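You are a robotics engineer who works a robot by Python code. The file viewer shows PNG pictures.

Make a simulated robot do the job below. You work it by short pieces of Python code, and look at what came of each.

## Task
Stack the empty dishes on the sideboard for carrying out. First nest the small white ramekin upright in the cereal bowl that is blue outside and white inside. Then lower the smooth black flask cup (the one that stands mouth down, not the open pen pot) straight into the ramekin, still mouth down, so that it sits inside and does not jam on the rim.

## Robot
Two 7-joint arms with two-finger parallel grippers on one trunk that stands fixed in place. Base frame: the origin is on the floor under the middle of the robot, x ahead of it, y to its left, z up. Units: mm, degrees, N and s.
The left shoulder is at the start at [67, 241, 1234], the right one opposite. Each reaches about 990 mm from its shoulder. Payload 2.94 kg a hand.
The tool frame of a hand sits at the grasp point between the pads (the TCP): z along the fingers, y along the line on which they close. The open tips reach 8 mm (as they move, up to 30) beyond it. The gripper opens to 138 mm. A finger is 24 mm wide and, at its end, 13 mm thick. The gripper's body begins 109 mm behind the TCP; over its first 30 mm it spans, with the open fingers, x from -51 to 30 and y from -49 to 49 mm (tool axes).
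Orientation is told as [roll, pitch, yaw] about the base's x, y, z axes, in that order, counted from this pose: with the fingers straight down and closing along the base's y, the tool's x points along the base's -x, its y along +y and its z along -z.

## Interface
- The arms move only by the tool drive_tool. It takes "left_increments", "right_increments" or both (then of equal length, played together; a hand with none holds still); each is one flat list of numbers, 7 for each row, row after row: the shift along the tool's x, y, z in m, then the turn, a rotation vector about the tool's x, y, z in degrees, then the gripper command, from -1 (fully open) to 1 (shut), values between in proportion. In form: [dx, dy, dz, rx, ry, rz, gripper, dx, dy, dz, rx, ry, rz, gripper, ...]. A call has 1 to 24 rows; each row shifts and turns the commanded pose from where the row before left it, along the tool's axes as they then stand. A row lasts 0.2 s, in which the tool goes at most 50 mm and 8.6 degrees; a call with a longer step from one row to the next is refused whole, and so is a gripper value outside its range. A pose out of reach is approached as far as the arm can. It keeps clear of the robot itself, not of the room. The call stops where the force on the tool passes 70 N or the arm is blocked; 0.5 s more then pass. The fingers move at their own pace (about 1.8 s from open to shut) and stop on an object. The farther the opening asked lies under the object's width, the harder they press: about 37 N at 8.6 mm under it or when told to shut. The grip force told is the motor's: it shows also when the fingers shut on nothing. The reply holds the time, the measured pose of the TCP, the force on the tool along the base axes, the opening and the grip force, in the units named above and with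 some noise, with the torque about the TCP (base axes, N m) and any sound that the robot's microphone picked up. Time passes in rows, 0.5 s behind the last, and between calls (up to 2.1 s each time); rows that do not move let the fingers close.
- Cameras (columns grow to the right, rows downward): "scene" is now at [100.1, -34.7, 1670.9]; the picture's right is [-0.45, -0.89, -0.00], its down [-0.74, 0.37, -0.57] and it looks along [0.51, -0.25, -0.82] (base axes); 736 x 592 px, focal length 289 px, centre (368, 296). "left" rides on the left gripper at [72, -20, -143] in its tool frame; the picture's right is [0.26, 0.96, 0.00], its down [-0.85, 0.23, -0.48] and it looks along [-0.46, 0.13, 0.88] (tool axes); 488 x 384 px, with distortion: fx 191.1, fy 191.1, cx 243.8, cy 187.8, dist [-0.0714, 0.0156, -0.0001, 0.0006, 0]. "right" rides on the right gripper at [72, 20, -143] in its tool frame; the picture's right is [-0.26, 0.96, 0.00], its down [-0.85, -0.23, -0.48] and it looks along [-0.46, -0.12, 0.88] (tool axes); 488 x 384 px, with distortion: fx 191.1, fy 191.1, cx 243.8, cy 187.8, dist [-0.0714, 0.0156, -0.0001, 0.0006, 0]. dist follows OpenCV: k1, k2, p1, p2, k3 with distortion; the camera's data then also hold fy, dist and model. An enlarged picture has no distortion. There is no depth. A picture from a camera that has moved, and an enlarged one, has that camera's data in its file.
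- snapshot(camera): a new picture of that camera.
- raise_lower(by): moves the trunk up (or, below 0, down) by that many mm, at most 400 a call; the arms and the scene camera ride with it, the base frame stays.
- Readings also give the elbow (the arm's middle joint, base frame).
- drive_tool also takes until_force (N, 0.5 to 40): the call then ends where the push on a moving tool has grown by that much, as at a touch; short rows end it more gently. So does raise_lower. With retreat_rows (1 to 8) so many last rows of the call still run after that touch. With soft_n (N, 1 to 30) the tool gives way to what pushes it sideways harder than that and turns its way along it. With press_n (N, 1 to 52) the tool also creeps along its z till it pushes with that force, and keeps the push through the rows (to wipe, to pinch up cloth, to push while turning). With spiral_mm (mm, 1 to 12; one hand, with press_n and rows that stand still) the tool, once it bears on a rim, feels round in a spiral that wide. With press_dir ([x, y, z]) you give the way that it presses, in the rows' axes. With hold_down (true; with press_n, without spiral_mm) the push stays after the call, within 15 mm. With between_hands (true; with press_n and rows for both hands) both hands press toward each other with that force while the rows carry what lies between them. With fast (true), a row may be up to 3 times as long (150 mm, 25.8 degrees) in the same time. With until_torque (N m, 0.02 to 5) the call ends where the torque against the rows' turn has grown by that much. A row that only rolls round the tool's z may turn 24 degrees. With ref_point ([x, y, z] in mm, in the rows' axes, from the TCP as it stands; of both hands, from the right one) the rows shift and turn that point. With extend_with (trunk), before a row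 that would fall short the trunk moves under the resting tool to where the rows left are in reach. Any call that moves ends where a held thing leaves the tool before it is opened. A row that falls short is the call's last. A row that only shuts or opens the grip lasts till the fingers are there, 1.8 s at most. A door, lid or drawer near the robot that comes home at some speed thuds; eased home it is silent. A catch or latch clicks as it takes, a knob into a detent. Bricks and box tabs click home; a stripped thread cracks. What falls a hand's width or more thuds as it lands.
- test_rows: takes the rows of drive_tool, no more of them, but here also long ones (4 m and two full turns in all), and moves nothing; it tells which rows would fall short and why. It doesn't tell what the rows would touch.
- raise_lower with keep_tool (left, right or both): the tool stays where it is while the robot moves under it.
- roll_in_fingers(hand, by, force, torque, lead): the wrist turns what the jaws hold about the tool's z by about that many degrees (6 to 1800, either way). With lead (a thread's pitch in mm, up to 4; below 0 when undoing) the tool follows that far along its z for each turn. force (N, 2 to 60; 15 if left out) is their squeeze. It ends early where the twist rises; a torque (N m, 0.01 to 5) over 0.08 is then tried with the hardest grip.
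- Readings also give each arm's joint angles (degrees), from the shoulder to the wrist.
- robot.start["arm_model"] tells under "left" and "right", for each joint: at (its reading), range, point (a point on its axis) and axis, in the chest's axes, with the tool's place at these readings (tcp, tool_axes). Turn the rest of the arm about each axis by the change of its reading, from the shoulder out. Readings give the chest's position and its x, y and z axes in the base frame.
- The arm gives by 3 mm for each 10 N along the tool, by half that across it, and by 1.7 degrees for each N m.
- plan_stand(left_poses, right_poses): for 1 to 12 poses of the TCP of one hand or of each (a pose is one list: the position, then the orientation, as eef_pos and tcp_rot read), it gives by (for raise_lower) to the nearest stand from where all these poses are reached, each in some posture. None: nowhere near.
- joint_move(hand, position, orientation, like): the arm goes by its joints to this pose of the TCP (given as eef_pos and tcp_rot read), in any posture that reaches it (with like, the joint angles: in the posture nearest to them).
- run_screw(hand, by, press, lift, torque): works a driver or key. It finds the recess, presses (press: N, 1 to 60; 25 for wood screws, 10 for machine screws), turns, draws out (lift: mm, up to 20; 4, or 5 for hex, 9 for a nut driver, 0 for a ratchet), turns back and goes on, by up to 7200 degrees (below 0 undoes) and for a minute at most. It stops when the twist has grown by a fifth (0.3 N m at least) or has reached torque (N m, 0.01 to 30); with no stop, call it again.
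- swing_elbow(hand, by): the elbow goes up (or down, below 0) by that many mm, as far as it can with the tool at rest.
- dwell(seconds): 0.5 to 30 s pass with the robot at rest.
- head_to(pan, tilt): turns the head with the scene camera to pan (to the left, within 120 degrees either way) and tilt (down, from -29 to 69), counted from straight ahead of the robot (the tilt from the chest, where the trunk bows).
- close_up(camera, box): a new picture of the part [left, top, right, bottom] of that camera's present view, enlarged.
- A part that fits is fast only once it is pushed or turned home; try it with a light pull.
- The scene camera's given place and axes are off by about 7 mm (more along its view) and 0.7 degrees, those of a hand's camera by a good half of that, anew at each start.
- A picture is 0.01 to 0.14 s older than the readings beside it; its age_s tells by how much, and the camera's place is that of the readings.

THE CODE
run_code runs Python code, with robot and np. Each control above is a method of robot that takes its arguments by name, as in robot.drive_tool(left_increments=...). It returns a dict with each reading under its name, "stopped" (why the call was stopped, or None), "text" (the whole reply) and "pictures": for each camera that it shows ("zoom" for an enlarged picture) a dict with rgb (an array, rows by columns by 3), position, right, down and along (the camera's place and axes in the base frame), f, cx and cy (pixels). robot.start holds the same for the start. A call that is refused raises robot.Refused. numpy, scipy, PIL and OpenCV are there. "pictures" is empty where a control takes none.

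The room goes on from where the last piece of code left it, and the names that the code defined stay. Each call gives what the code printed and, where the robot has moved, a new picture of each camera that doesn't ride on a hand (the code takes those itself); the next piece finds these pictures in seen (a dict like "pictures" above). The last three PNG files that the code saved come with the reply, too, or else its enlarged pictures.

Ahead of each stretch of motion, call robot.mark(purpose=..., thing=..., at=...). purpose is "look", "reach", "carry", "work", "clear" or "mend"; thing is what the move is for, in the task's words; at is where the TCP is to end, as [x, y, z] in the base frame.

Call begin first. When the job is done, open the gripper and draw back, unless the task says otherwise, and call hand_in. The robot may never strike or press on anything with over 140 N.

Request:
begin()

```text
The code runs in /workdir/runs/start0.
t: 0.0
left_eef_pos: [508.0, -43.7, 1140.9]
left_tcp_rot: [-0.1, 0.0, 0.0]
left_force: [-0.6, 0.2, -0.6]
left_ft_torque: [-0.04, 0.03, -0.02]
left_grip_width: 138.0
left_grasp_force: 0.0
left_joint angles: [99.2, 31.5, -60.1, 80.3, -83.1, 105.6, -108.7]
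left_elbow: [435.4, 283.8, 1301.5]
right_eef_pos: [288.3, -421.2, 1135.8]
right_tcp_rot: [-0.1, -0.1, 0.0]
right_force: [-0.5, -0.3, -0.6]
right_ft_torque: [0.03, 0.04, 0.03]
right_grip_width: 138.0
right_grasp_force: 0.0
right_joint angles: [-8.5, 91.1, 42.9, 121.8, -71.1, 115.2, -145.9]
right_elbow: [51.5, -624.5, 1238.1]
trunk travel left (down, up): [-383.0, 351.0]
chest position: [24.3, -0.1, 1211.5]
chest axes: [[0.9978, 0.0002, -0.0656], [-0.0002, 1.0, 0.0004], [0.0656, -0.0003, 0.9978]]
head pan, tilt: [-26.5, 55.3]
at 0 s; pictures: scene
```

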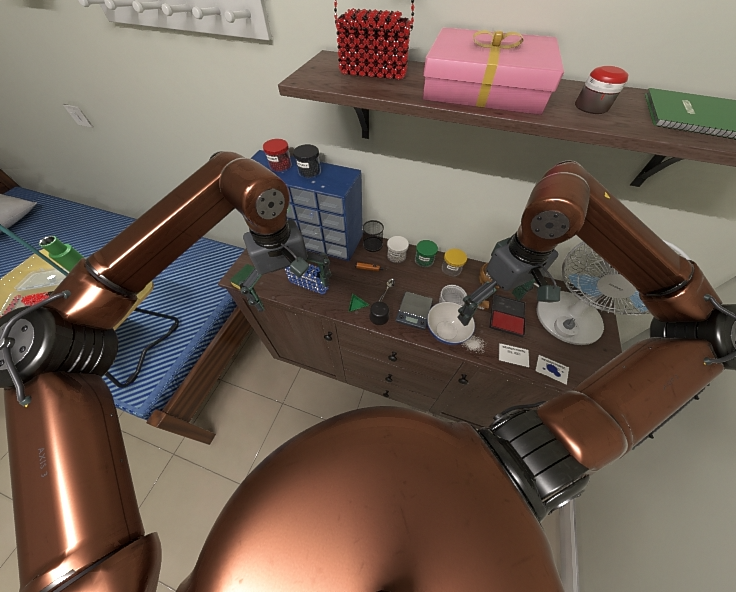

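```python
import json
from PIL import Image
def save(p,name,scale=1):
    im=Image.fromarray(np.asarray(p['rgb']).astype(np.uint8))
    if scale!=1: im=im.resize((int(im.width*scale),int(im.height*scale)),Image.LANCZOS)
    im.save(name)
def meta(p): return {k:(np.round(v,4).tolist() if not isinstance(v,str) else v) for k,v in p.items() if k!='rgb'}
print(robot.start.keys())
S0=robot.start['pictures']['scene']; print(meta(S0))
r=robot.close_up(camera='scene',box=[350,255,510,375]); Z0=r['pictures']['zoom']; save(Z0,'z0.png'); print(meta(Z0), Z0['rgb'].shape)
r=robot.snapshot(camera='left'); L0=r['pictures']['left']; save(L0,'l0.png',2); print(meta(L0))
r=robot.snapshot(camera='right'); R0=r['pictures']['right']; save(R0,'r0.png',2); print(meta(R0))
print(r['text'])
print(robot.start['arm_model'])
```

```text
dict_keys(['stopped', 'text', 't', 'left_eef_pos', 'left_tcp_rot', 'left_force', 'left_ft_torque', 'left_grip_width', 'left_grasp_force', 'left_joint angles', 'left_elbow', 'right_eef_pos', 'right_tcp_rot', 'right_force', 'right_ft_torque', 'right_grip_width', 'right_grasp_force', 'right_joint angles', 'right_elbow', 'trunk travel left (down, up)', 'chest position', 'chest axes', 'head pan, tilt', 'pictures', 'arm_model'])
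{'position': [100.1, -34.7, 1670.9], 'right': [-0.4462, -0.8949, -0.0002], 'down': [-0.7363, 0.3672, -0.5684], 'along': [0.5087, -0.2535, -0.8228], 'f': 289.2, 'cx': 368.0, 'cy': 296.0, 'age_s': 0.042}
{'position': [100.1, -34.7, 1670.9], 'right': [-0.4462, -0.8949, -0.0002], 'down': [-0.7363, 0.3672, -0.5684], 'along': [0.5087, -0.2535, -0.8228], 'f': 1330.2, 'cx': 82.8, 'cy': 208.6, 'age_s': 0.042} (592, 736, 3)
{'position': [436.5, -63.6, 1283.7], 'right': [-0.2625, 0.9649, 0.0005], 'down': [0.8478, 0.2305, 0.4776], 'along': [0.4607, 0.1259, -0.8786], 'f': 191.1, 'cx': 243.8, 'cy': 187.8, 'fy': 191.1, 'dist': [-0.0714, 0.0156, -0.0001, 0.0006, 0.0], 'model': 'radial', 'age_s': 0.053}
{'position': [216.4, -400.6, 1277.8], 'right': [0.2612, 0.9652, -0.0003], 'down': [0.8491, -0.2296, 0.4757], 'along': [0.4591, -0.1245, -0.8797], 'f': 191.1, 'cx': 243.8, 'cy': 187.8, 'fy': 191.1, 'dist': [-0.0714, 0.0156, -0.0001, 0.0006, 0.0], 'model': 'radial', 'age_s': 0.053}
taken
{'left': {'at': [99.24, 31.53, -60.07, 80.3, -83.14, 105.63, -108.73], 'range': [[-66.0, 170.0], [-23.0, 147.0], [-147.0, 147.0], [2.0, 144.0], [-164.0, 164.0], [-115.0, 115.0], [-172.0, 172.0]], 'point': [[19.7, 175.4, 0.1], [41.2, 241.8, 24.3], [148.6, 263.2, 49.2], [403.4, 282.9, 115.5], [464.8, 193.1, 153.0], [471.3, -42.2, 217.0], [474.9, -42.3, 162.1]], 'axis': [[0.0001, -0.9554, -0.2952], [-0.1608, -0.2914, 0.943], [-0.9562, -0.1907, -0.2219], [0.2613, -0.2152, -0.941], [-0.291, 0.9119, -0.2894], [0.945, 0.3212, 0.062], [-0.0656, 0.0004, 0.9978]], 'slides': [False, False, False, False, False, False, False], 'tcp': [488.1, -42.3, -39.5], 'tool_axes': [[-0.9978, -0.0002, -0.0656], [-0.0001, 1.0, -0.0004], [0.0656, -0.0004, -0.9978]]}, 'right': {'at': [-8.52, 91.07, 42.92, 121.78, -71.14, 115.16, -145.92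], 'range': [[-66.0, 170.0], [-23.0, 147.0], [-147.0, 147.0], [2.0, 144.0], [-164.0, 164.0], [-115.0, 115.0], [-172.0, 172.0]], 'point': [[19.7, -174.5, 0.2], [16.4, -248.4, 0.4], [11.8, -360.6, 2.9], [27.0, -623.0, 26.8], [119.2, -594.1, 89.2], [251.6, -420.5, 198.1], [255.2, -420.5, 143.2]], 'axis': [[-0.0001, -0.9552, 0.2959], [-0.989, 0.0438, 0.1412], [-0.0411, -0.9989, 0.022], [-0.5694, 0.0415, 0.821], [0.7196, 0.5081, 0.4734], [-0.5602, 0.8275, -0.0367], [0.0655, 0.0001, -0.9979]], 'slides': [False, False, False, False, False, False, False], 'tcp': [268.5, -420.5, -58.4], 'tool_axes': [[-0.9979, -0.0012, -0.0655], [-0.0012, 1.0, 0.0], [0.0655, 0.0001, -0.9979]]}}
at 0 s; pictures: z0.png, l0.png, r0.png
```

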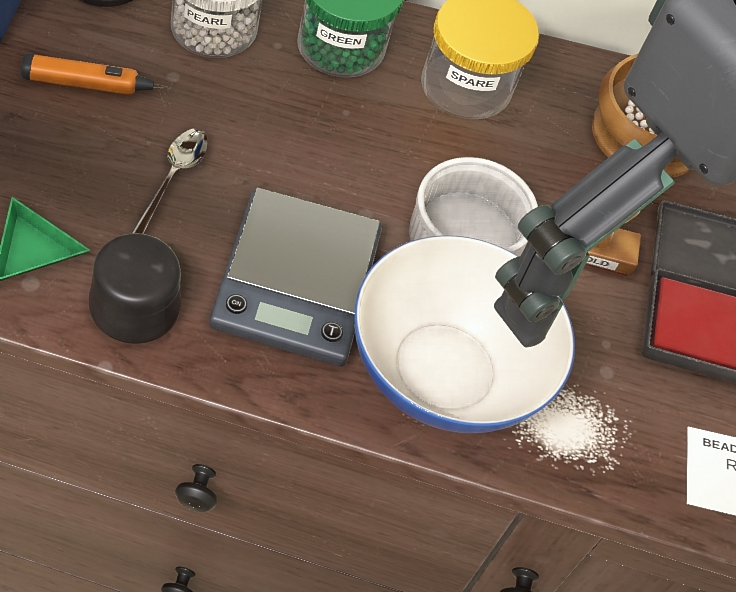

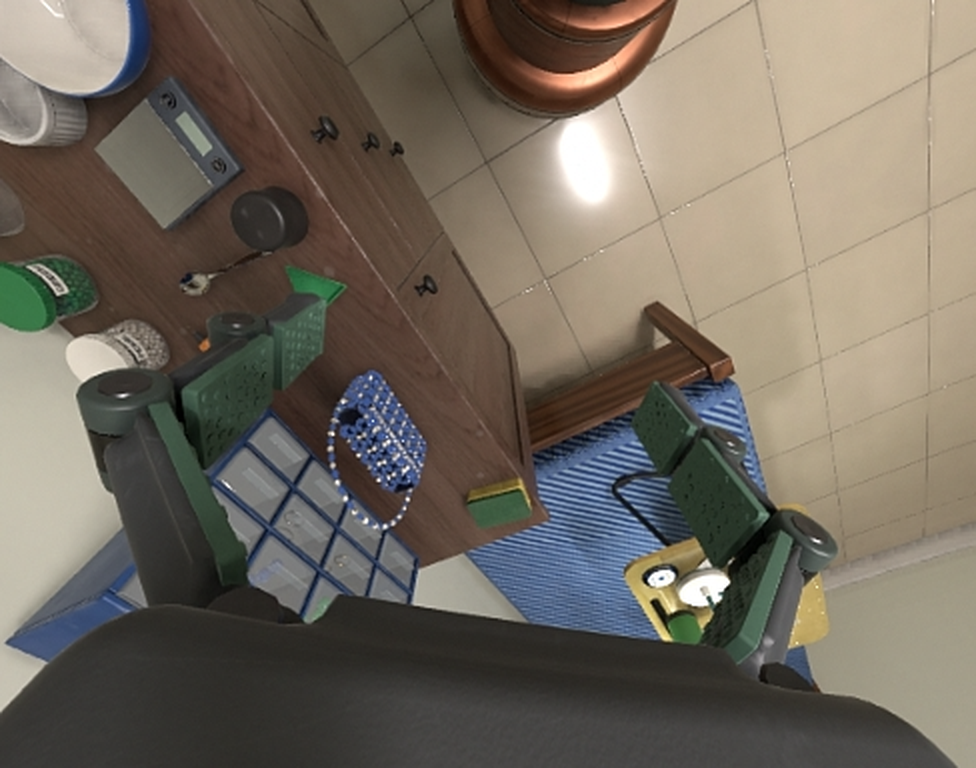

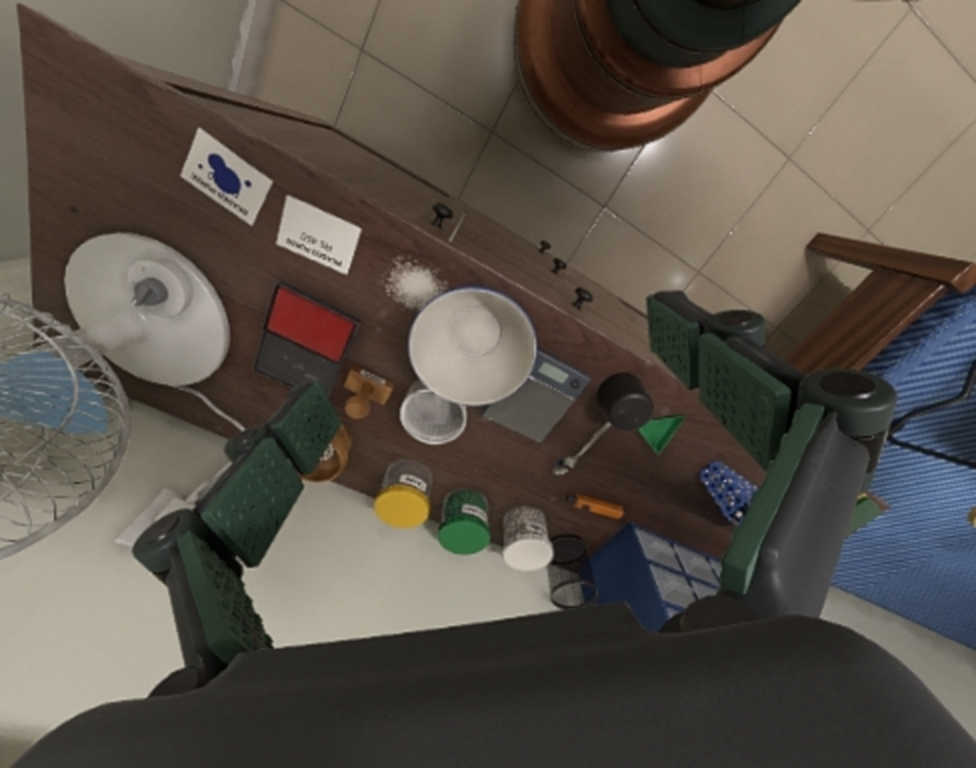

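```python
r=robot.close_up(camera='right',box=[165,125,285,235]); ZR=r['pictures']['zoom']; save(ZR,'zr.png',2); print(meta(ZR), ZR['rgb'].shape)
r=robot.close_up(camera='scene',box=[415,275,495,350]); ZS=r['pictures']['zoom']; save(ZS,'zs.png',1.5); print(meta(ZS), ZS['rgb'].shape)
r=robot.close_up(camera='left',box=[0,0,170,140]); ZL=r['pictures']['zoom']; save(ZL,'zl.png',2); print(meta(ZL), ZL['rgb'].shape)
```

```text
{'position': [216.4, -400.6, 1277.8], 'right': [0.2612, 0.9652, -0.0003], 'down': [0.8491, -0.2296, 0.4757], 'along': [0.4591, -0.1245, -0.8797], 'f': 657.2, 'cx': 310.7, 'cy': 220.1, 'age_s': 0.053} (385, 488, 3)
{'position': [100.1, -34.7, 1670.9], 'right': [-0.4462, -0.8949, -0.0002], 'down': [-0.7363, 0.3672, -0.5684], 'along': [0.5087, -0.2535, -0.8228], 'f': 2282.5, 'cx': -318.7, 'cy': 165.8, 'age_s': 0.042} (592, 736, 3)
{'position': [436.5, -63.6, 1283.7], 'right': [-0.2625, 0.9649, 0.0005], 'down': [0.8478, 0.2305, 0.4776], 'along': [0.4607, 0.1259, -0.8786], 'f': 472.6, 'cx': 665.8, 'cy': 505.2, 'age_s': 0.053} (385, 488, 3)
at 0 s; pictures: zr.png, zs.png, zl.png
```

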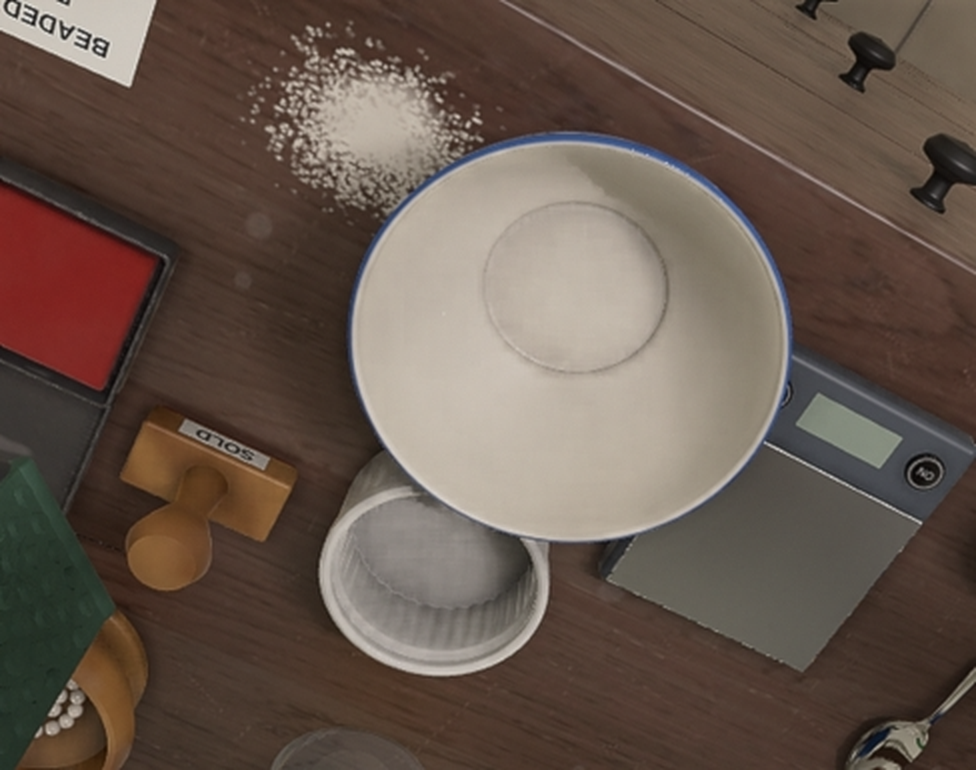

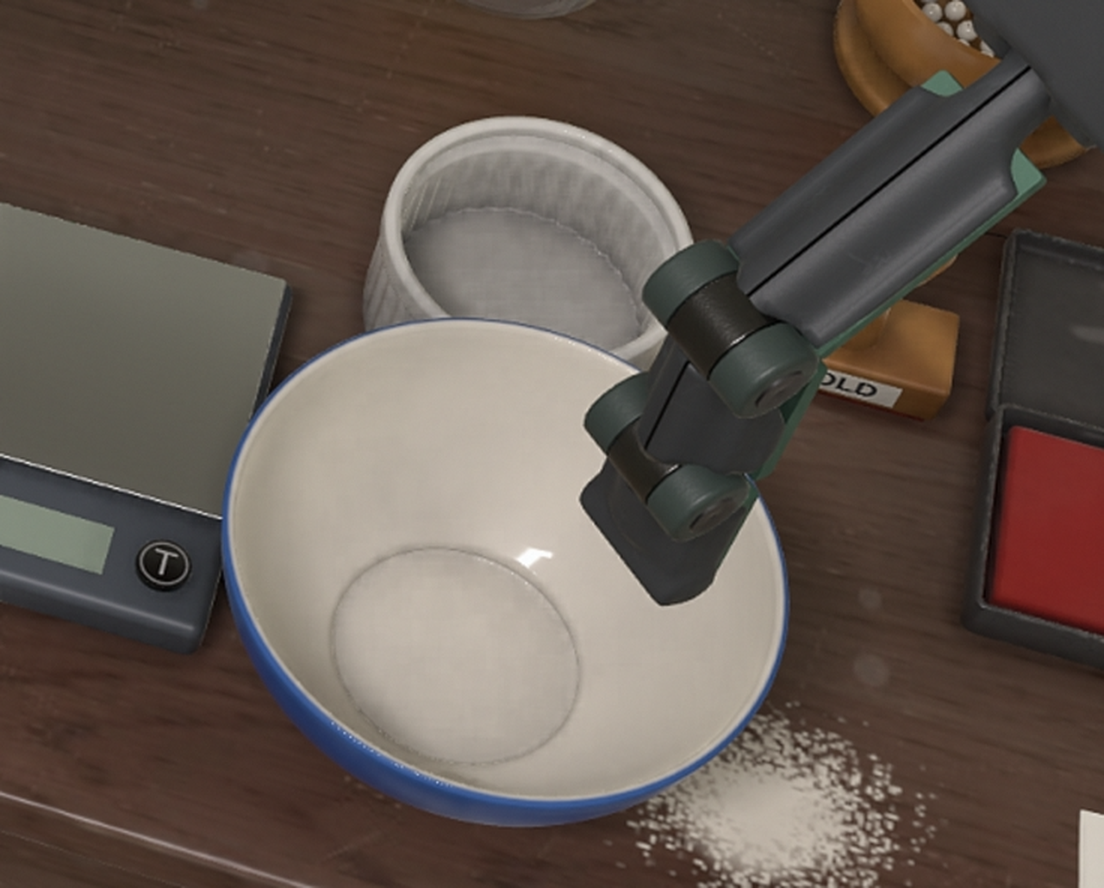

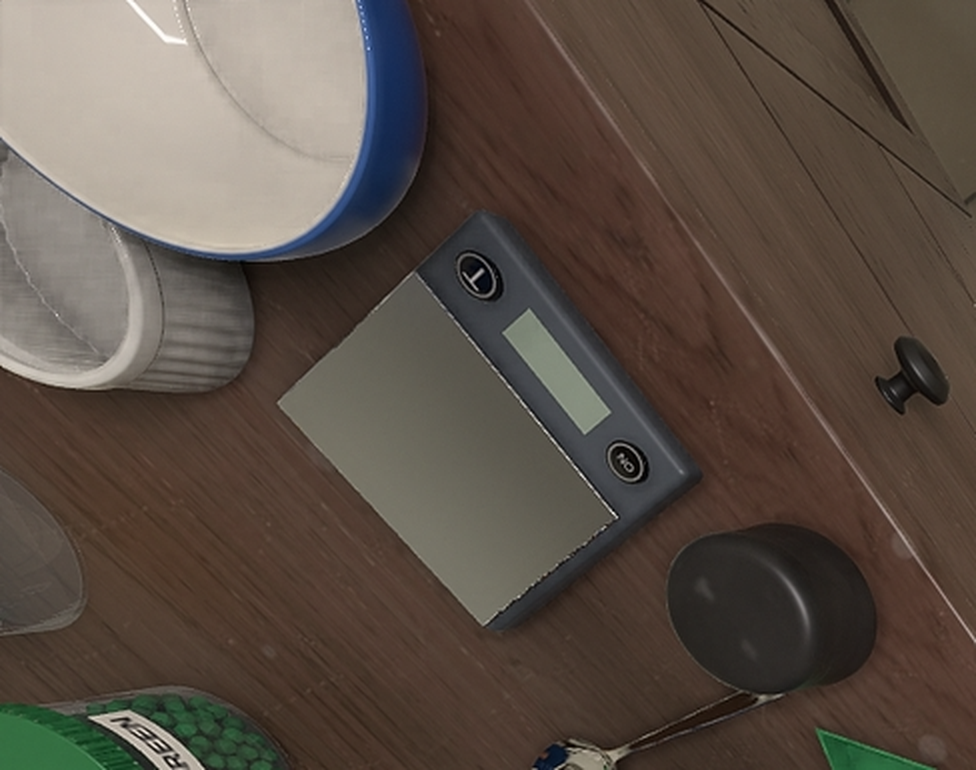

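```python
r=robot.close_up(camera='right',box=[260,165,350,245]); ZR2=r['pictures']['zoom']; save(ZR2,'zr2.png',2); print(meta(ZR2), ZR2['rgb'].shape)
r=robot.close_up(camera='scene',box=[360,278,438,338]); ZS2=r['pictures']['zoom']; save(ZS2,'zs2.png',1.5); print(meta(ZS2), ZS2['rgb'].shape)
r=robot.close_up(camera='left',box=[100,80,170,140]); ZL2=r['pictures']['zoom']; save(ZL2,'zl2.png',2); print(meta(ZL2), ZL2['rgb'].shape)
import cv2
def ray(p,u,v):
    if 'dist' in p and p['dist'] is not None:
        K=np.array([[p['f'],0,p['cx']],[0,p.get('fy',p['f']),p['cy']],[0,0,1.]])
        x,y=cv2.undistortPoints(np.array([[[u,v]]],float),K,np.array(p['dist'],float))[0,0]
    else:
        x=(u-p['cx'])/p['f']; y=(v-p['cy'])/p['f']
    d=np.array(p['right'])*x+np.array(p['down'])*y+np.array(p['along'])
    return np.array(p['position'],float), d/np.linalg.norm(d)
def proj(p,X):
    X=np.atleast_2d(X)-np.array(p['position'])
    z=X@np.array(p['along']); x=X@np.array(p['right'])/z; y=X@np.array(p['down'])/z
    if 'dist' in p and p['dist'] is not None:
        k1,k2,p1,p2,k3=p['dist']; r2=x*x+y*y; s=1+k1*r2+k2*r2**2+k3*r2**3
        x,y=x*s+2*p1*x*y+p2*(r2+2*x*x), y*s+p1*(r2+2*y*y)+2*p2*x*y
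    return np.stack([x*p['f']+p['cx'],y*p['f']+p['cy']],1)
def tri(obs):
    A=np.zeros((3,3));b=np.zeros(3);rs=[ray(*o) for o in obs]
    for o,d in rs:
        M=np.eye(3)-np.outer(d,d);A+=M;b+=M@o
    X=np.linalg.solve(A,b)
    return np.round(X,1),[round(float(np.linalg.norm(np.cross(X-o,d))),1) for o,d in rs]
def onz(p,u,v,z):
    o,d=ray(p,u,v); return o+d*(z-o[2])/d[2]
print('ON',tri([(ZR,924/2,471/2),(ZL,626/2,461/2)]),tri([(ZR,924/2,471/2),(ZL,626/2,461/2),(Z0,236,303)]))
print('T',tri([(ZS,165/1.5,564/1.5),(ZL,476/2,276/2)]))
print('corner back left',tri([(ZR,803/2,670/2),(ZL,484/2,626/2)]),tri([(ZR,803/2,670/2),(ZL,484/2,626/2),(Z0,257,188)]))
print('corner back right',tri([(ZR,607/2,580/2),(ZL,277/2,403/2)]),tri([(ZR,607/2,580/2),(ZL,277/2,403/2),(ZS,287/1.5,280/1.5)]))
print('corner front left',tri([(ZR,921/2,522/2),(ZL,618/2,517/2)]),tri([(ZR,921/2,522/2),(ZL,618/2,517/2),(Z0,227,277)]))
```

```text
{'position': [216.4, -400.6, 1277.8], 'right': [0.2612, 0.9652, -0.0003], 'down': [0.8491, -0.2296, 0.4757], 'along': [0.4591, -0.1245, -0.8797], 'f': 897.1, 'cx': -50.2, 'cy': 109.4, 'age_s': 0.053} (385, 488, 3)
{'position': [100.1, -34.7, 1670.9], 'right': [-0.4462, -0.8949, -0.0002], 'down': [-0.7363, 0.3672, -0.5684], 'along': [0.5087, -0.2535, -0.8228], 'f': 2728.6, 'cx': 75.5, 'cy': 182.8, 'age_s': 0.042} (592, 736, 3)
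{'position': [436.5, -63.6, 1283.7], 'right': [-0.2625, 0.9649, 0.0005], 'down': [0.8478, 0.2305, 0.4776], 'along': [0.4607, 0.1259, -0.8786], 'f': 1119.8, 'cx': 910.6, 'cy': 669.5, 'age_s': 0.053} (385, 488, 3)
ON (array([ 500.6, -352.9,  822.5]), [1.5, 1.5]) (array([ 499.2, -354.9,  823.7]), [2.7, 2.9, 4.4])
T (array([ 451.8, -416.6,  808.1]), [0.4, 0.4])
corner back left (array([ 585.6, -419.3,  823.4]), [1.8, 1.8]) (array([ 583.4, -421.6,  824.2]), [3.2, 3.7, 5.6])
corner back right (array([ 516.6, -488.5,  824. ]), [1.0, 1.0]) (array([ 514.8, -490.9,  823.9]), [3.1, 2.9, 5.3])
corner front left (array([ 523.7, -357.8,  822.9]), [1.4, 1.4]) (array([ 522. , -359.9,  824. ]), [2.7, 3.2, 4.8])
at 0 s; pictures: zr2.png, zs2.png, zl2.png
```

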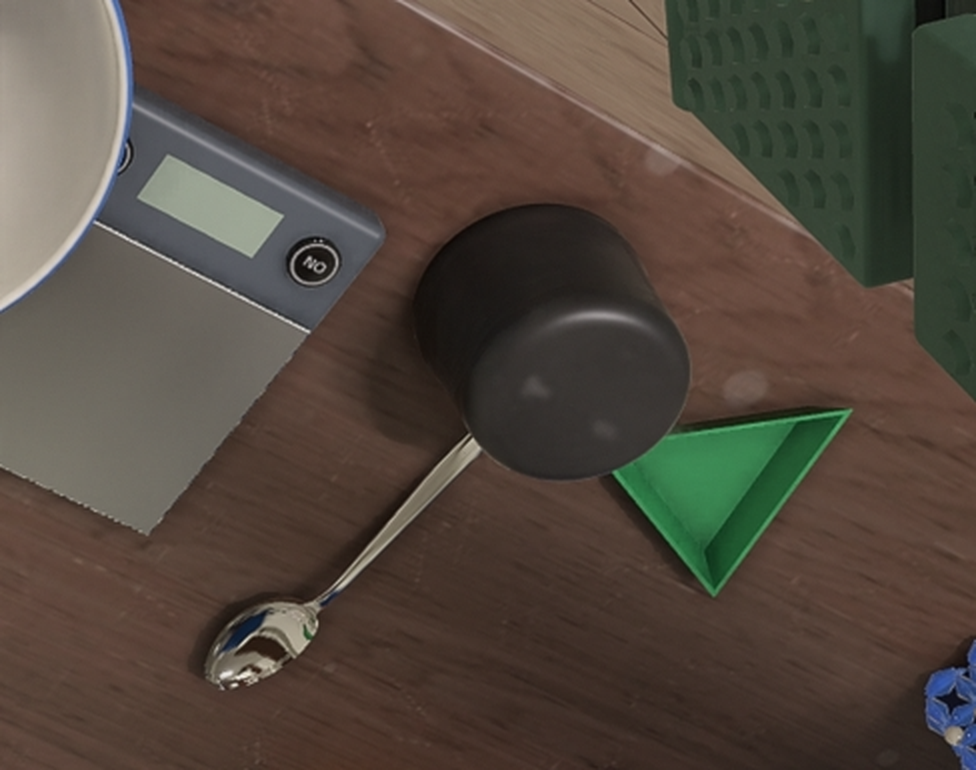

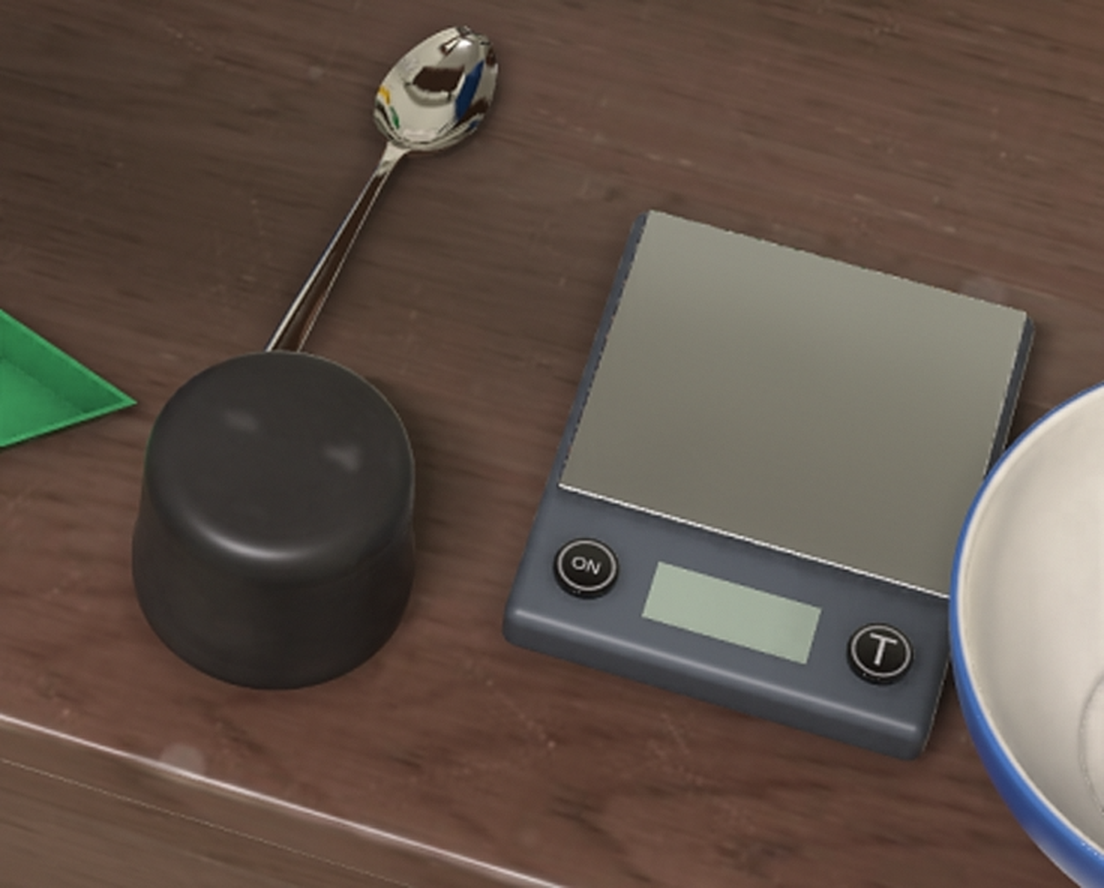

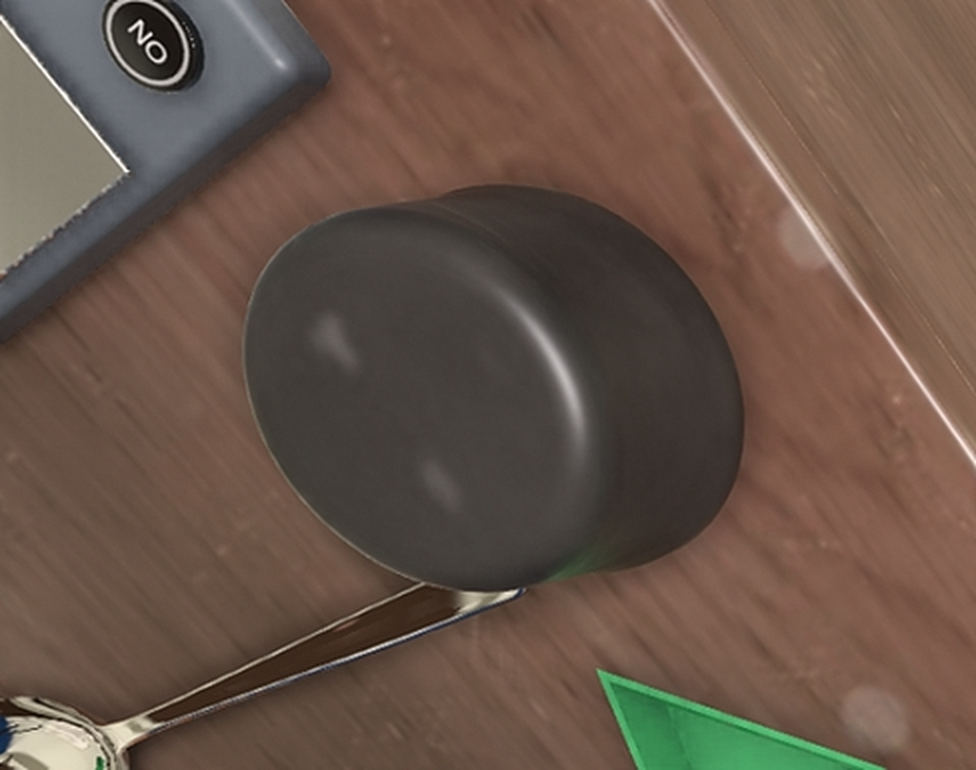

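```python
from scipy.optimize import least_squares
from scipy.spatial.transform import Rotation as Rot
def o(p,c,u,v,s): return (p,c,(u+.5)/s-.5,(v+.5)/s-.5)
pts={
'on':[o(ZR2,'R',314,263,2),o(ZS2,'S',586,566,1.5),o(ZL2,'L',148,40,2)],
'fl':[o(ZR2,'R',310,332,2),o(ZS2,'S',559,486,1.5),o(ZL2,'L',129,172,2)],
'bl':[o(ZR2,'R',147,535,2),o(ZS2,'S',649,210,1.5),o(ZL,'L',484,626,2)],
'br':[o(ZR,'R',607,580,2),o(ZS2,'S',1028,313,1.5),o(ZL,'L',277,403,2)],
'T':[o(ZS2,'S',881,652,1.5),o(ZL,'L',476,276,2)],
'cup1':[o(ZR2,'R',535,386,2),o(ZS2,'S',346,456,1.5),o(ZL2,'L',331,337,2)],
'cup2':[o(ZR2,'R',604,430,2),o(ZS2,'S',240,419,1.5),o(ZL2,'L',437,481,2)],
't1':[o(ZR2,'R',662,160,2),o(ZS2,'S',181,760,1.5),o(ZL2,'L',805,238,2)],
't2':[o(ZR2,'R',745,386,2),o(Z0,'S',30,285,1),o(ZL2,'L',875,718,2)],
't3':[o(ZR,'R',259,224,2),o(ZS,'S',871,668,1.5)],
't4':[o(ZR,'R',243,280,2),o(ZS,'S',869,599,1.5)],
'g':[o(ZS2,'S',136,402,1.5),o(ZL2,'L',598,669,2)],
'knob':[o(ZR,'R',954,157,2),o(Z0,'S',196,495,1),o(ZL,'L',923,369,2)],
}
names=list(pts)
def corr(p,e):
    q=dict(p); R=Rot.from_rotvec(np.radians(e[3:6])).as_matrix()
    q['position']=np.array(p['position'])+e[:3]
    for k in('right','down','along'): q[k]=R@np.array(p[k])
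    return q
ci={'S':0,'L':1,'R':2}
def res(x):
    E=x[:18].reshape(3,6);P=x[18:].reshape(-1,3);out=[]
    for n,X in zip(names,P):
        for p,c,u,v in pts[n]:
            q=corr(p,E[ci[c]]); d=np.linalg.norm(X-q['position'])
            out+=list((proj(q,X)[0]-[u,v])/p['f']*d/(0.4 if n!='knob' else 1.0))
    out+=list(E[0,:3]/5)+list(E[0,3:]/.45)+list(E[1,:3]/2.5)+list(E[1,3:]/.25)+list(E[2,:3]/2.5)+list(E[2,3:]/.25)
    D=dict(zip(names,P))
    out+=[(D['t1'][2]-D[k][2])/.7 for k in('t2','t3','t4')]+[(D['fl'][2]-D[k][2])/.5 for k in('bl','br')]
    return np.array(out)
x0=np.r_[np.zeros(18),np.concatenate([tri([(p,u,v) for p,c,u,v in pts[n]])[0] for n in names])]
s=least_squares(res,x0);E=s.x[:18].reshape(3,6);print(np.round(E,2),s.cost)
for n,X in zip(names,s.x[18:].reshape(-1,3)):print(n,np.round(X,1))
def C(p,c): return corr(p,E[ci[c]])
def fitcirc(obs,x0,z=None):
    def f(x):
        zz=x[3] if z is None else z
        return np.array([np.linalg.norm(onz(p,u,v,zz)[:2]-x[:2])-x[2] for p,u,v in obs])
    s=least_squares(f,x0 if z is None else x0[:3]);return np.round(s.x,1),np.round(np.std(s.fun),2)
def ob(p,l,s): return [(p,(u+.5)/s-.5,(v+.5)/s-.5) for u,v in l]
cZR,cZS,cZL,cZR2,cZS2,cZL2=C(ZR,'R'),C(ZS,'S'),C(ZL,'L'),C(ZR2,'R'),C(ZS2,'S'),C(ZL2,'L')
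print('bowl rim',fitcirc(ob(cZR,[(353,335),(570,140),(788,340),(575,540),(420,191),(722,195),(420,486),(725,486)],2)+ob(cZS,[(230,520),(460,320),(785,600),(530,800),(300,370),(330,714)],1.5)+ob(cZL,[(365,80),(230,253),(60,190),(330,210)],2),[430,-480,80,880]))
print('bowl floor',fitcirc(ob(cZR,[(484,287),(575,202),(668,287),(577,373)],2)+ob(cZS,[(331,640),(440,547),(579,670),(470,764)],1.5)+ob(cZL,[(188,10),(230,95),(330,160)],2),[430,-480,40,820]))
print('ram rim out',fitcirc(ob(cZR,[(319,570),(440,676),(549,590),(350,640),(520,645),(345,517)],2)+ob(cZS,[(383,220),(515,116),(690,240),(620,150),(420,150),(410,298)],1.5)+ob(cZL,[(80,390),(146,320),(135,250),(0,365)],2),[500,-540,45,850]))
print('ram rim in',fitcirc(ob(cZR,[(331,570),(440,664),(538,590),(400,498)],2)+ob(cZS,[(400,222),(515,133),(610,164),(440,308)],1.5)+ob(cZL,[(75,374),(128,315),(115,250)],2),[500,-540,45,850]))
print('ram floor',fitcirc(ob(cZR,[(352,548),(400,595),(450,608),(500,596),(525,573)],2)+ob(cZS,[(410,232),(490,207),(580,232),(635,305)],1.5)+ob(cZL,[(3,220),(35,290),(85,342)],2),[500,-540,45,820]))
print('cup bottom',fitcirc(ob(cZR2,[(414,300),(450,238),(545,203),(610,226)],2)+ob(cZS2,[(133,560),(170,645),(280,689),(380,645),(414,570)],1.5)+ob(cZL2,[(510,184),(640,232),(725,335),(744,425),(700,535)],2),[520,-280,30,805]))
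```

```text
[[-0.92  1.3   1.5   0.1  -0.1   0.48]
 [-1.07 -0.48  0.04 -0.11  0.18 -0.01]
 [ 1.3   0.16 -0.42  0.21 -0.19 -0.19]] 10.372513832202543
on [ 498.8 -351.8  829.2]
fl [ 521.4 -356.6  829.4]
bl [ 582.6 -418.   829.4]
br [ 513.9 -486.3  829.6]
T [ 448.2 -402.7  828.7]
cup1 [ 532.4 -302.9  864.2]
cup2 [ 551.9 -285.6  864.7]
t1 [ 503.4 -246.2  810.2]
t2 [ 591.  -226.6  810.2]
t3 [ 339.3 -571.4  810.3]
t4 [ 357.9 -585.7  810.1]
g [ 592.7 -278.1  820.7]
knob [ 432.8 -294.2  670.3]
bowl rim (array([ 391.6, -464.2,   72.9,  879. ]), np.float64(0.5))
bowl floor (array([ 392.1, -464.2,   34.1,  818.8]), np.float64(0.37))
ram rim out (array([ 481.8, -546.8,   44.6,  853.6]), np.float64(0.58))
ram rim in (array([ 480.7, -545.7,   39.5,  855. ]), np.float64(0.59))
ram floor (array([ 481.2, -547. ,   38.9,  816.8]), np.float64(0.44))
cup bottom (array([ 541.5, -290.1,   34.3,  810.3]), np.float64(0.35))
at 0 s; pictures: none, as the robot has not moved
```

```python
cS0=C(S0,'S');cR0=C(R0,'R');cL0=C(L0,'L');cZ0=C(Z0,'S')
for z in(850,870,890): print('stamp knob',z,onz(cZR,168/2,550/2,z).round())
print('stamp base',[onz(cZR,u/2,v/2,828).round() for u,v in[(296,475),(264,542),(122,475),(157,410)]])
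print('back edge',onz(cZ0,540,33,810).round(),onz(cZ0,630,55,810).round())
print('spare jar',tri([(cZ0,486,25),(cR0,402/2,509/2)]))
print('ram base',fitcirc(ob(cZL,[(254,320),(245,365),(200,391),(247,275)],2)+ob(cZS,[(364,310)],1.5)+ob(cZR,[(380,453),(355,480)],2),[481,-546,42],z=812))
for p,u,v in ob(cZL,[(254,320),(245,365),(200,391),(247,275)],2)+ob(cZS,[(364,310)],1.5)+ob(cZR,[(380,453),(355,480)],2):
    print([round(np.linalg.norm(onz(p,u,v,z)[:2]-[481.3,-546.5]),1) for z in(810,813,816,820,830)])
print('bowl outer bound')
zs=np.arange(815,881,5);print(zs)
M=[]
for p,u,v in ob(cZL,[(428,100),(416,170),(380,222),(320,253),(412,10)],2)+ob(cZS,[(500,826),(400,800),(320,750),(260,670),(600,815)],1.5):
    M.append([np.linalg.norm(onz(p,u,v,z)[:2]-[391.8,-464.2]) for z in zs])
print(np.min(M,0).round(1))
r=robot.close_up(camera='scene',box=[225,215,345,320]); ZH=r['pictures']['zoom']; save(ZH,'zh.png',1.5)
r=robot.close_up(camera='scene',box=[450,225,570,330]); ZH2=r['pictures']['zoom']; save(ZH2,'zh2.png',1.5)
def Rm(rpy): return Rot.from_euler('xyz',rpy,degrees=True).as_matrix()@np.diag([-1,1,-1.])
def gcmd(w): return 1-2*w/138.
def rows_from(p0,R0_,poses):
    out=[];p=np.array(p0,float);R=R0_
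    for q,Rq,g in poses:
        out+=list(R.T@(np.array(q)-p)/1000)+list(np.degrees(Rot.from_matrix(R.T@Rq).as_rotvec()))+[g]
        p=np.array(q,float);R=Rq
    return [float(x) for x in out]
def ease(n):
    t=np.arange(1,n+1)/n; return t*t*(3-2*t)
def bez(P,t):
    P=[np.array(p,float) for p in P]
    while len(P)>1: P=[a*(1-t)+b*t for a,b in zip(P[:-1],P[1:])]
    return P[0]
p0=np.array(robot.start['right_eef_pos']);r0=np.array(robot.start['right_tcp_rot'])
T=[481.3,-546.5,925];YAW=-43
poses=[(bez([p0,[T[0],T[1],1060],T],t),Rm(r0*(1-t)+np.array([0,0,YAW])*t),gcmd(138+(108-138)*min(1,(i+1)/5))) for i,t in enumerate(ease(14))]
rows=rows_from(p0,Rm(r0),poses)
print(np.round(np.array(rows).reshape(-1,7),3))
print(robot.test_rows(right_increments=rows)['text'])
print(robot.plan_stand(right_poses=[[481,-546,860,0,0,-43],[392,-464,870,0,0,-43],[392,-464,960,0,0,-43],[541,-290,865,0,0,-43],[541,-290,960,0,0,-43]])['text'])
```

```text
stamp knob 850 [ 442. -642.  850.]
stamp knob 870 [ 432. -631.  870.]
stamp knob 890 [ 421. -619.  890.]
stamp base [array([ 435., -591.,  828.]), array([ 460., -615.,  828.]), array([ 416., -657.,  828.]), array([ 394., -631.,  828.])]
back edge [ 628. -730.  810.] [ 574. -784.  810.]
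spare jar (array([ 610.1, -638.5,  880.5]), [1.1, 1.1])
ram base (array([ 480.2, -545.5,   42. ]), np.float64(0.39))
[np.float64(40.6), np.float64(43.3), np.float64(46.0), np.float64(49.7), np.float64(58.9)]
[np.float64(40.7), np.float64(42.8), np.float64(44.9), np.float64(47.9), np.float64(55.8)]
[np.float64(41.4), np.float64(41.8), np.float64(42.5), np.float64(43.6), np.float64(48.0)]
[np.float64(42.1), np.float64(44.9), np.float64(47.6), np.float64(51.4), np.float64(60.7)]
[np.float64(41.4), np.float64(42.1), np.float64(42.8), np.float64(44.0), np.float64(47.6)]
[np.float64(41.8), np.float64(42.8), np.float64(43.8), np.float64(45.3), np.float64(49.2)]
[np.float64(42.0), np.float64(42.3), np.float64(42.7), np.float64(43.3), np.float64(45.5)]
bowl outer bound
[815 820 825 830 835 840 845 850 855 860 865 870 875 880]
[42.3 46.1 50.  53.8 57.3 60.8 63.8 65.7 67.7 69.8 71.9 74.1 76.3 78.5]
[[-6.000e-03 -4.000e-03  2.000e-03 -0.000e+00  3.000e-03  6.270e-01
  -9.130e-01]
 [-1.500e-02 -1.000e-02  6.000e-03 -1.000e-03  7.000e-03  1.755e+00
  -8.260e-01]
 [-2.300e-02 -1.300e-02  1.000e-02 -2.000e-03  1.100e-02  2.695e+00
  -7.390e-01]
 [-2.700e-02 -1.500e-02  1.400e-02 -3.000e-03  1.300e-02  3.448e+00
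  -6.520e-01]
 [-2.900e-02 -1.300e-02  1.700e-02 -4.000e-03  1.500e-02  4.012e+00
  -5.650e-01]
 [-2.900e-02 -1.100e-02  2.000e-02 -5.000e-03  1.500e-02  4.388e+00
  -5.650e-01]
 [-2.600e-02 -7.000e-03  2.200e-02 -6.000e-03  1.500e-02  4.576e+00
  -5.650e-01]
 [-2.100e-02 -4.000e-03  2.300e-02 -7.000e-03  1.400e-02  4.576e+00
  -5.650e-01]
 [-1.600e-02 -2.000e-03  2.300e-02 -8.000e-03  1.300e-02  4.388e+00
  -5.650e-01]
 [-1.000e-02 -0.000e+00  2.200e-02 -8.000e-03  1.100e-02  4.012e+00
  -5.650e-01]
 [-6.000e-03  0.000e+00  2.000e-02 -7.000e-03  9.000e-03  3.448e+00
  -5.650e-01]
 [-2.000e-03  0.000e+00  1.600e-02 -6.000e-03  7.000e-03  2.695e+00
  -5.650e-01]
 [-1.000e-03  0.000e+00  1.100e-02 -4.000e-03  4.000e-03  1.755e+00
  -5.650e-01]
 [-0.000e+00  0.000e+00  4.000e-03 -1.000e-03  1.000e-03  6.270e-01
  -5.650e-01]]
every row is in reach
by: 0.0
at 0 s; pictures: scene, zh.png, zh2.png
```

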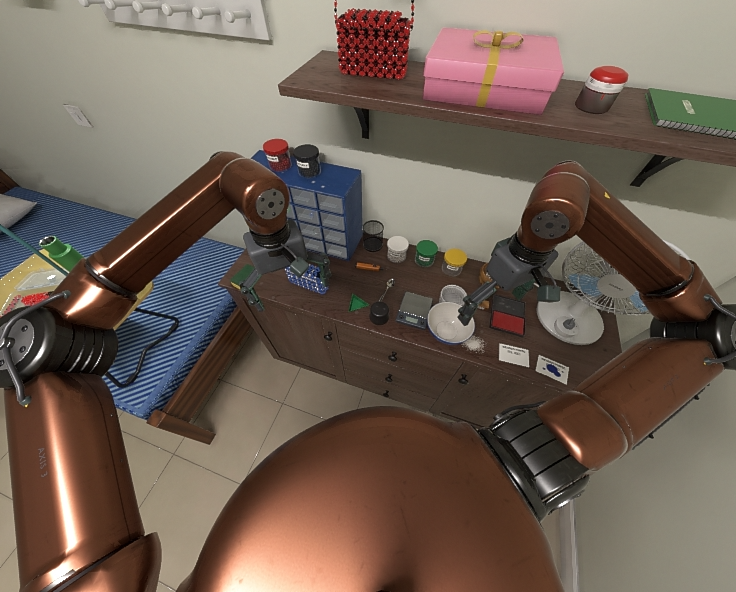

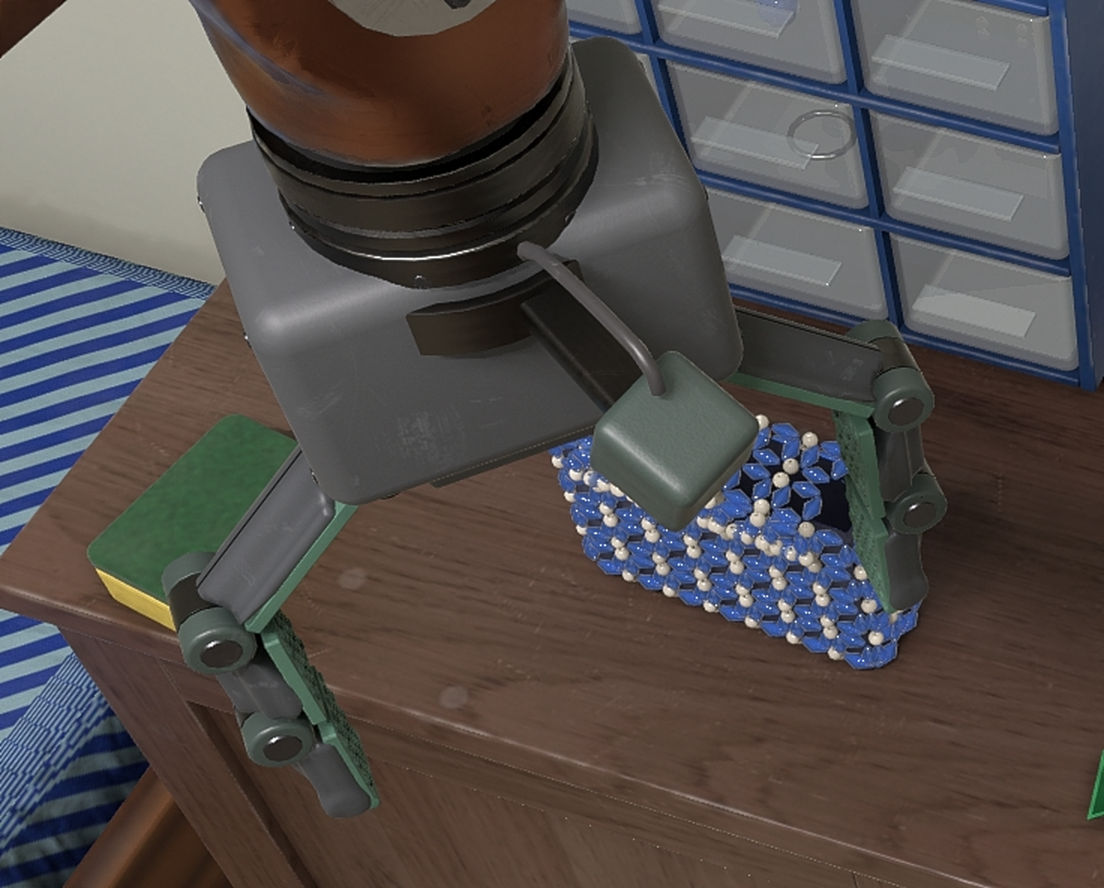

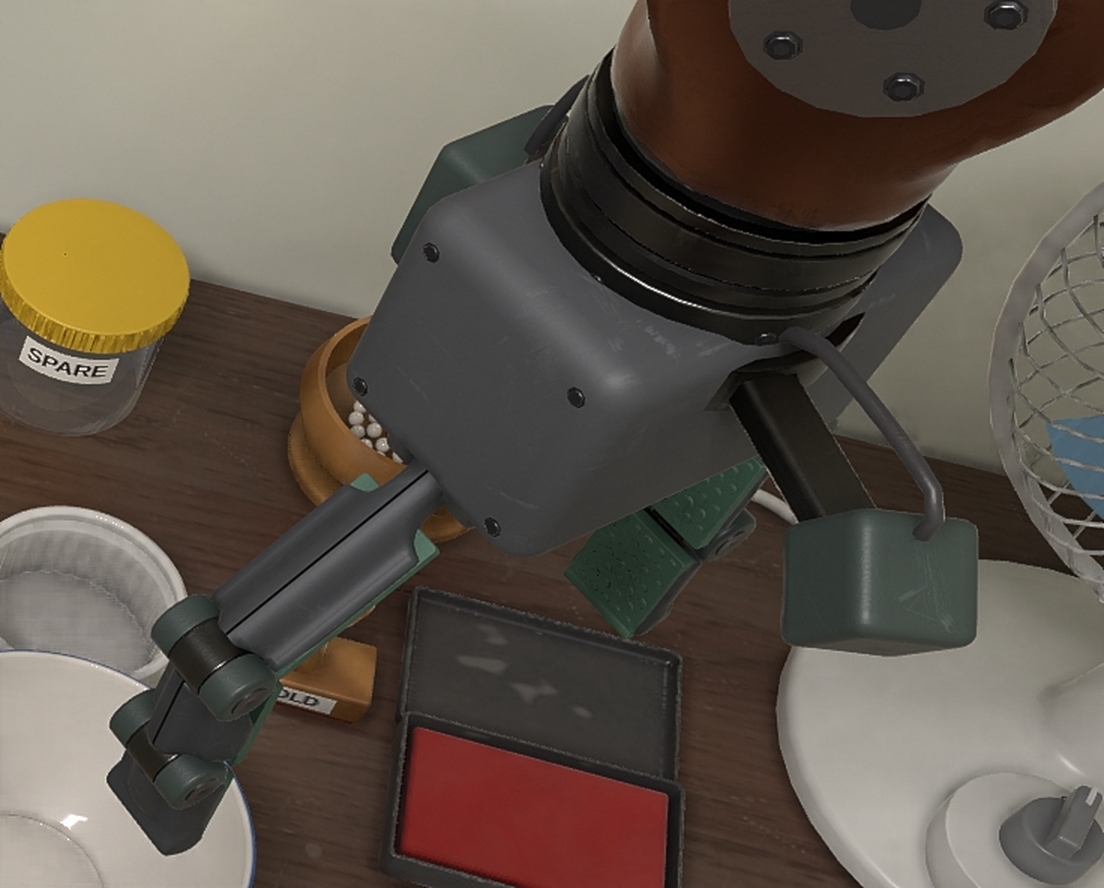

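```python
def onpl(p,u,v,n,c):
    o_,d=ray(p,u,v); n=np.array(n,float); return o_+d*(c-o_@n)/(d@n)
n=np.array([.7071,-.7071,0])
for c in(960,990):
    b=[onpl(cS0,u,v,n,c) for u,v in[(323,51),(575,81),(640,88)]];print('shelf back',np.round(b))
    z=np.mean([x[2] for x in b]); f=[onz(cS0,u,v,z) for u,v in[(279,84),(500,114),(730,146)]];print('front',np.round(f),[round(x@n) for x in f])
    print('bracket low',onpl(cS0,364,138,n,c).round(),onpl(cS0,636,186,n,c).round())
print('fan hub',tri([(cS0,612,283),(cR0,15/2,420/2)]), 'fan base',onz(cS0,570,317,825).round())
tcp=np.array(robot.start['left_eef_pos']);Rl=Rm(robot.start['left_tcp_rot']);cZH=C(ZH,'S')
for nm,u,v,xx in[('tip in',378,806,12),('tip out',335,812,12),('k2',281,744,15),('k2 out',248,750,14),('k1',220,651,15),('k1 out',186,658,14),('pad top',331,750,12),('tip in B',893,612,12),('k2 B',918,512,15),('k1 B',905,408,15)]:
    X=onpl(cZH,u/1.5,v/1.5,[1,0,0],tcp[0]-xx);print(nm,(Rl.T@(X-tcp)).round(1))
```

```text
shelf back [[1011. -347. 1415.]
 [ 579. -779. 1415.]
 [ 489. -869. 1416.]]
front [[ 854. -184. 1415.]
 [ 528. -523. 1415.]
 [ 267. -790. 1415.]] [734, 743, 747]
bracket low [ 933. -425. 1210.] [ 394. -963. 1208.]
shelf back [[1042. -358. 1407.]
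 [ 596. -804. 1406.]
 [ 502. -898. 1407.]]
front [[ 881. -189. 1407.]
 [ 543. -540. 1407.]
 [ 273. -816. 1407.]] [756, 765, 770]
bracket low [ 961. -439. 1194.] [ 405. -996. 1192.]
fan hub (array([ 272.7, -920.2,  980.5]), [21.3, 21.3]) fan base [ 248. -865.  825.]
tip in [12.  68.   1.1]
tip out [12.  77.8 -3. ]
k2 [ 15.   79.9 -40. ]
k2 out [ 14.   87.3 -41. ]
k1 [ 15.   80.8 -79.2]
k1 out [ 14.   88.1 -79.7]
pad top [ 12.   71.1 -27.3]
tip in B [ 12.  -73.2   1.9]
k2 B [ 15.  -84.3 -38.6]
k1 B [ 15.  -85.9 -78.3]
at 0 s; pictures: none, as the robot has not moved
```

```python
robot.mark(purpose='reach',thing='small white ramekin',at=[481.3,-546.5,860])
T=[481.3,-546.5,915]
poses=[(bez([p0,[T[0],T[1],1020],T],t),Rm(r0*(1-t)+np.array([0,0,YAW])*t),gcmd(138+(106-138)*min(1,(i+1)/5))) for i,t in enumerate(ease(14))]
r=robot.drive_tool(right_increments=rows_from(p0,Rm(r0),poses));print(r['text']);last=r
r=robot.snapshot(camera='right');R1=r['pictures']['right'];save(R1,'r1.png',2)
r=robot.close_up(camera='right',box=[150,70,350,230]);ZR3=r['pictures']['zoom'];save(ZR3,'zr3.png',2);print(meta(ZR3))
r=robot.close_up(camera='scene',box=[410,240,520,345]);ZS3=r['pictures']['zoom'];save(ZS3,'zs3.png',1.5)
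```

```text
t: 3.2
left_eef_pos: [508.4, -44.1, 1140.7]
left_tcp_rot: [-0.1, 0.0, 0.0]
left_force: [0.4, -0.3, -0.5]
left_ft_torque: [-0.01, -0.01, 0.0]
left_grip_width: 138.0
left_grasp_force: 0.1
left_joint angles: [99.3, 31.5, -60.1, 80.2, -83.1, 105.7, -108.8]
left_elbow: [432.3, 279.5, 1303.2]
right_eef_pos: [481.4, -547.2, 913.7]
right_tcp_rot: [-0.3, 0.3, -43.0]
right_force: [-0.3, -0.4, -0.2]
right_ft_torque: [0.01, -0.01, 0.02]
right_grip_width: 106.1
right_grasp_force: 0.1
right_joint angles: [-56.1, 134.1, 17.6, 84.1, -44.0, 50.0, -147.4]
right_elbow: [200.0, -540.1, 1378.9]
right joints allow a turn about the tool's z of: [330.0, -30.0]
trunk travel left (down, up): [-383.0, 351.0]
chest position: [23.4, -0.3, 1210.4]
chest axes: [[0.9978, 0.0, -0.0662], [0.0, 1.0, 0.0003], [0.0662, -0.0003, 0.9978]]
head pan, tilt: [-26.5, 55.3]
{'position': [444.0, -483.4, 1056.1], 'right': [0.8507, 0.5257, -0.0029], 'down': [0.4645, -0.749, 0.4724], 'along': [0.2462, -0.4032, -0.8814], 'f': 442.3, 'cx': 228.7, 'cy': 285.1, 'age_s': 0.024}
at 3 s; pictures: scene, r1.png, zr3.png, zs3.png
```

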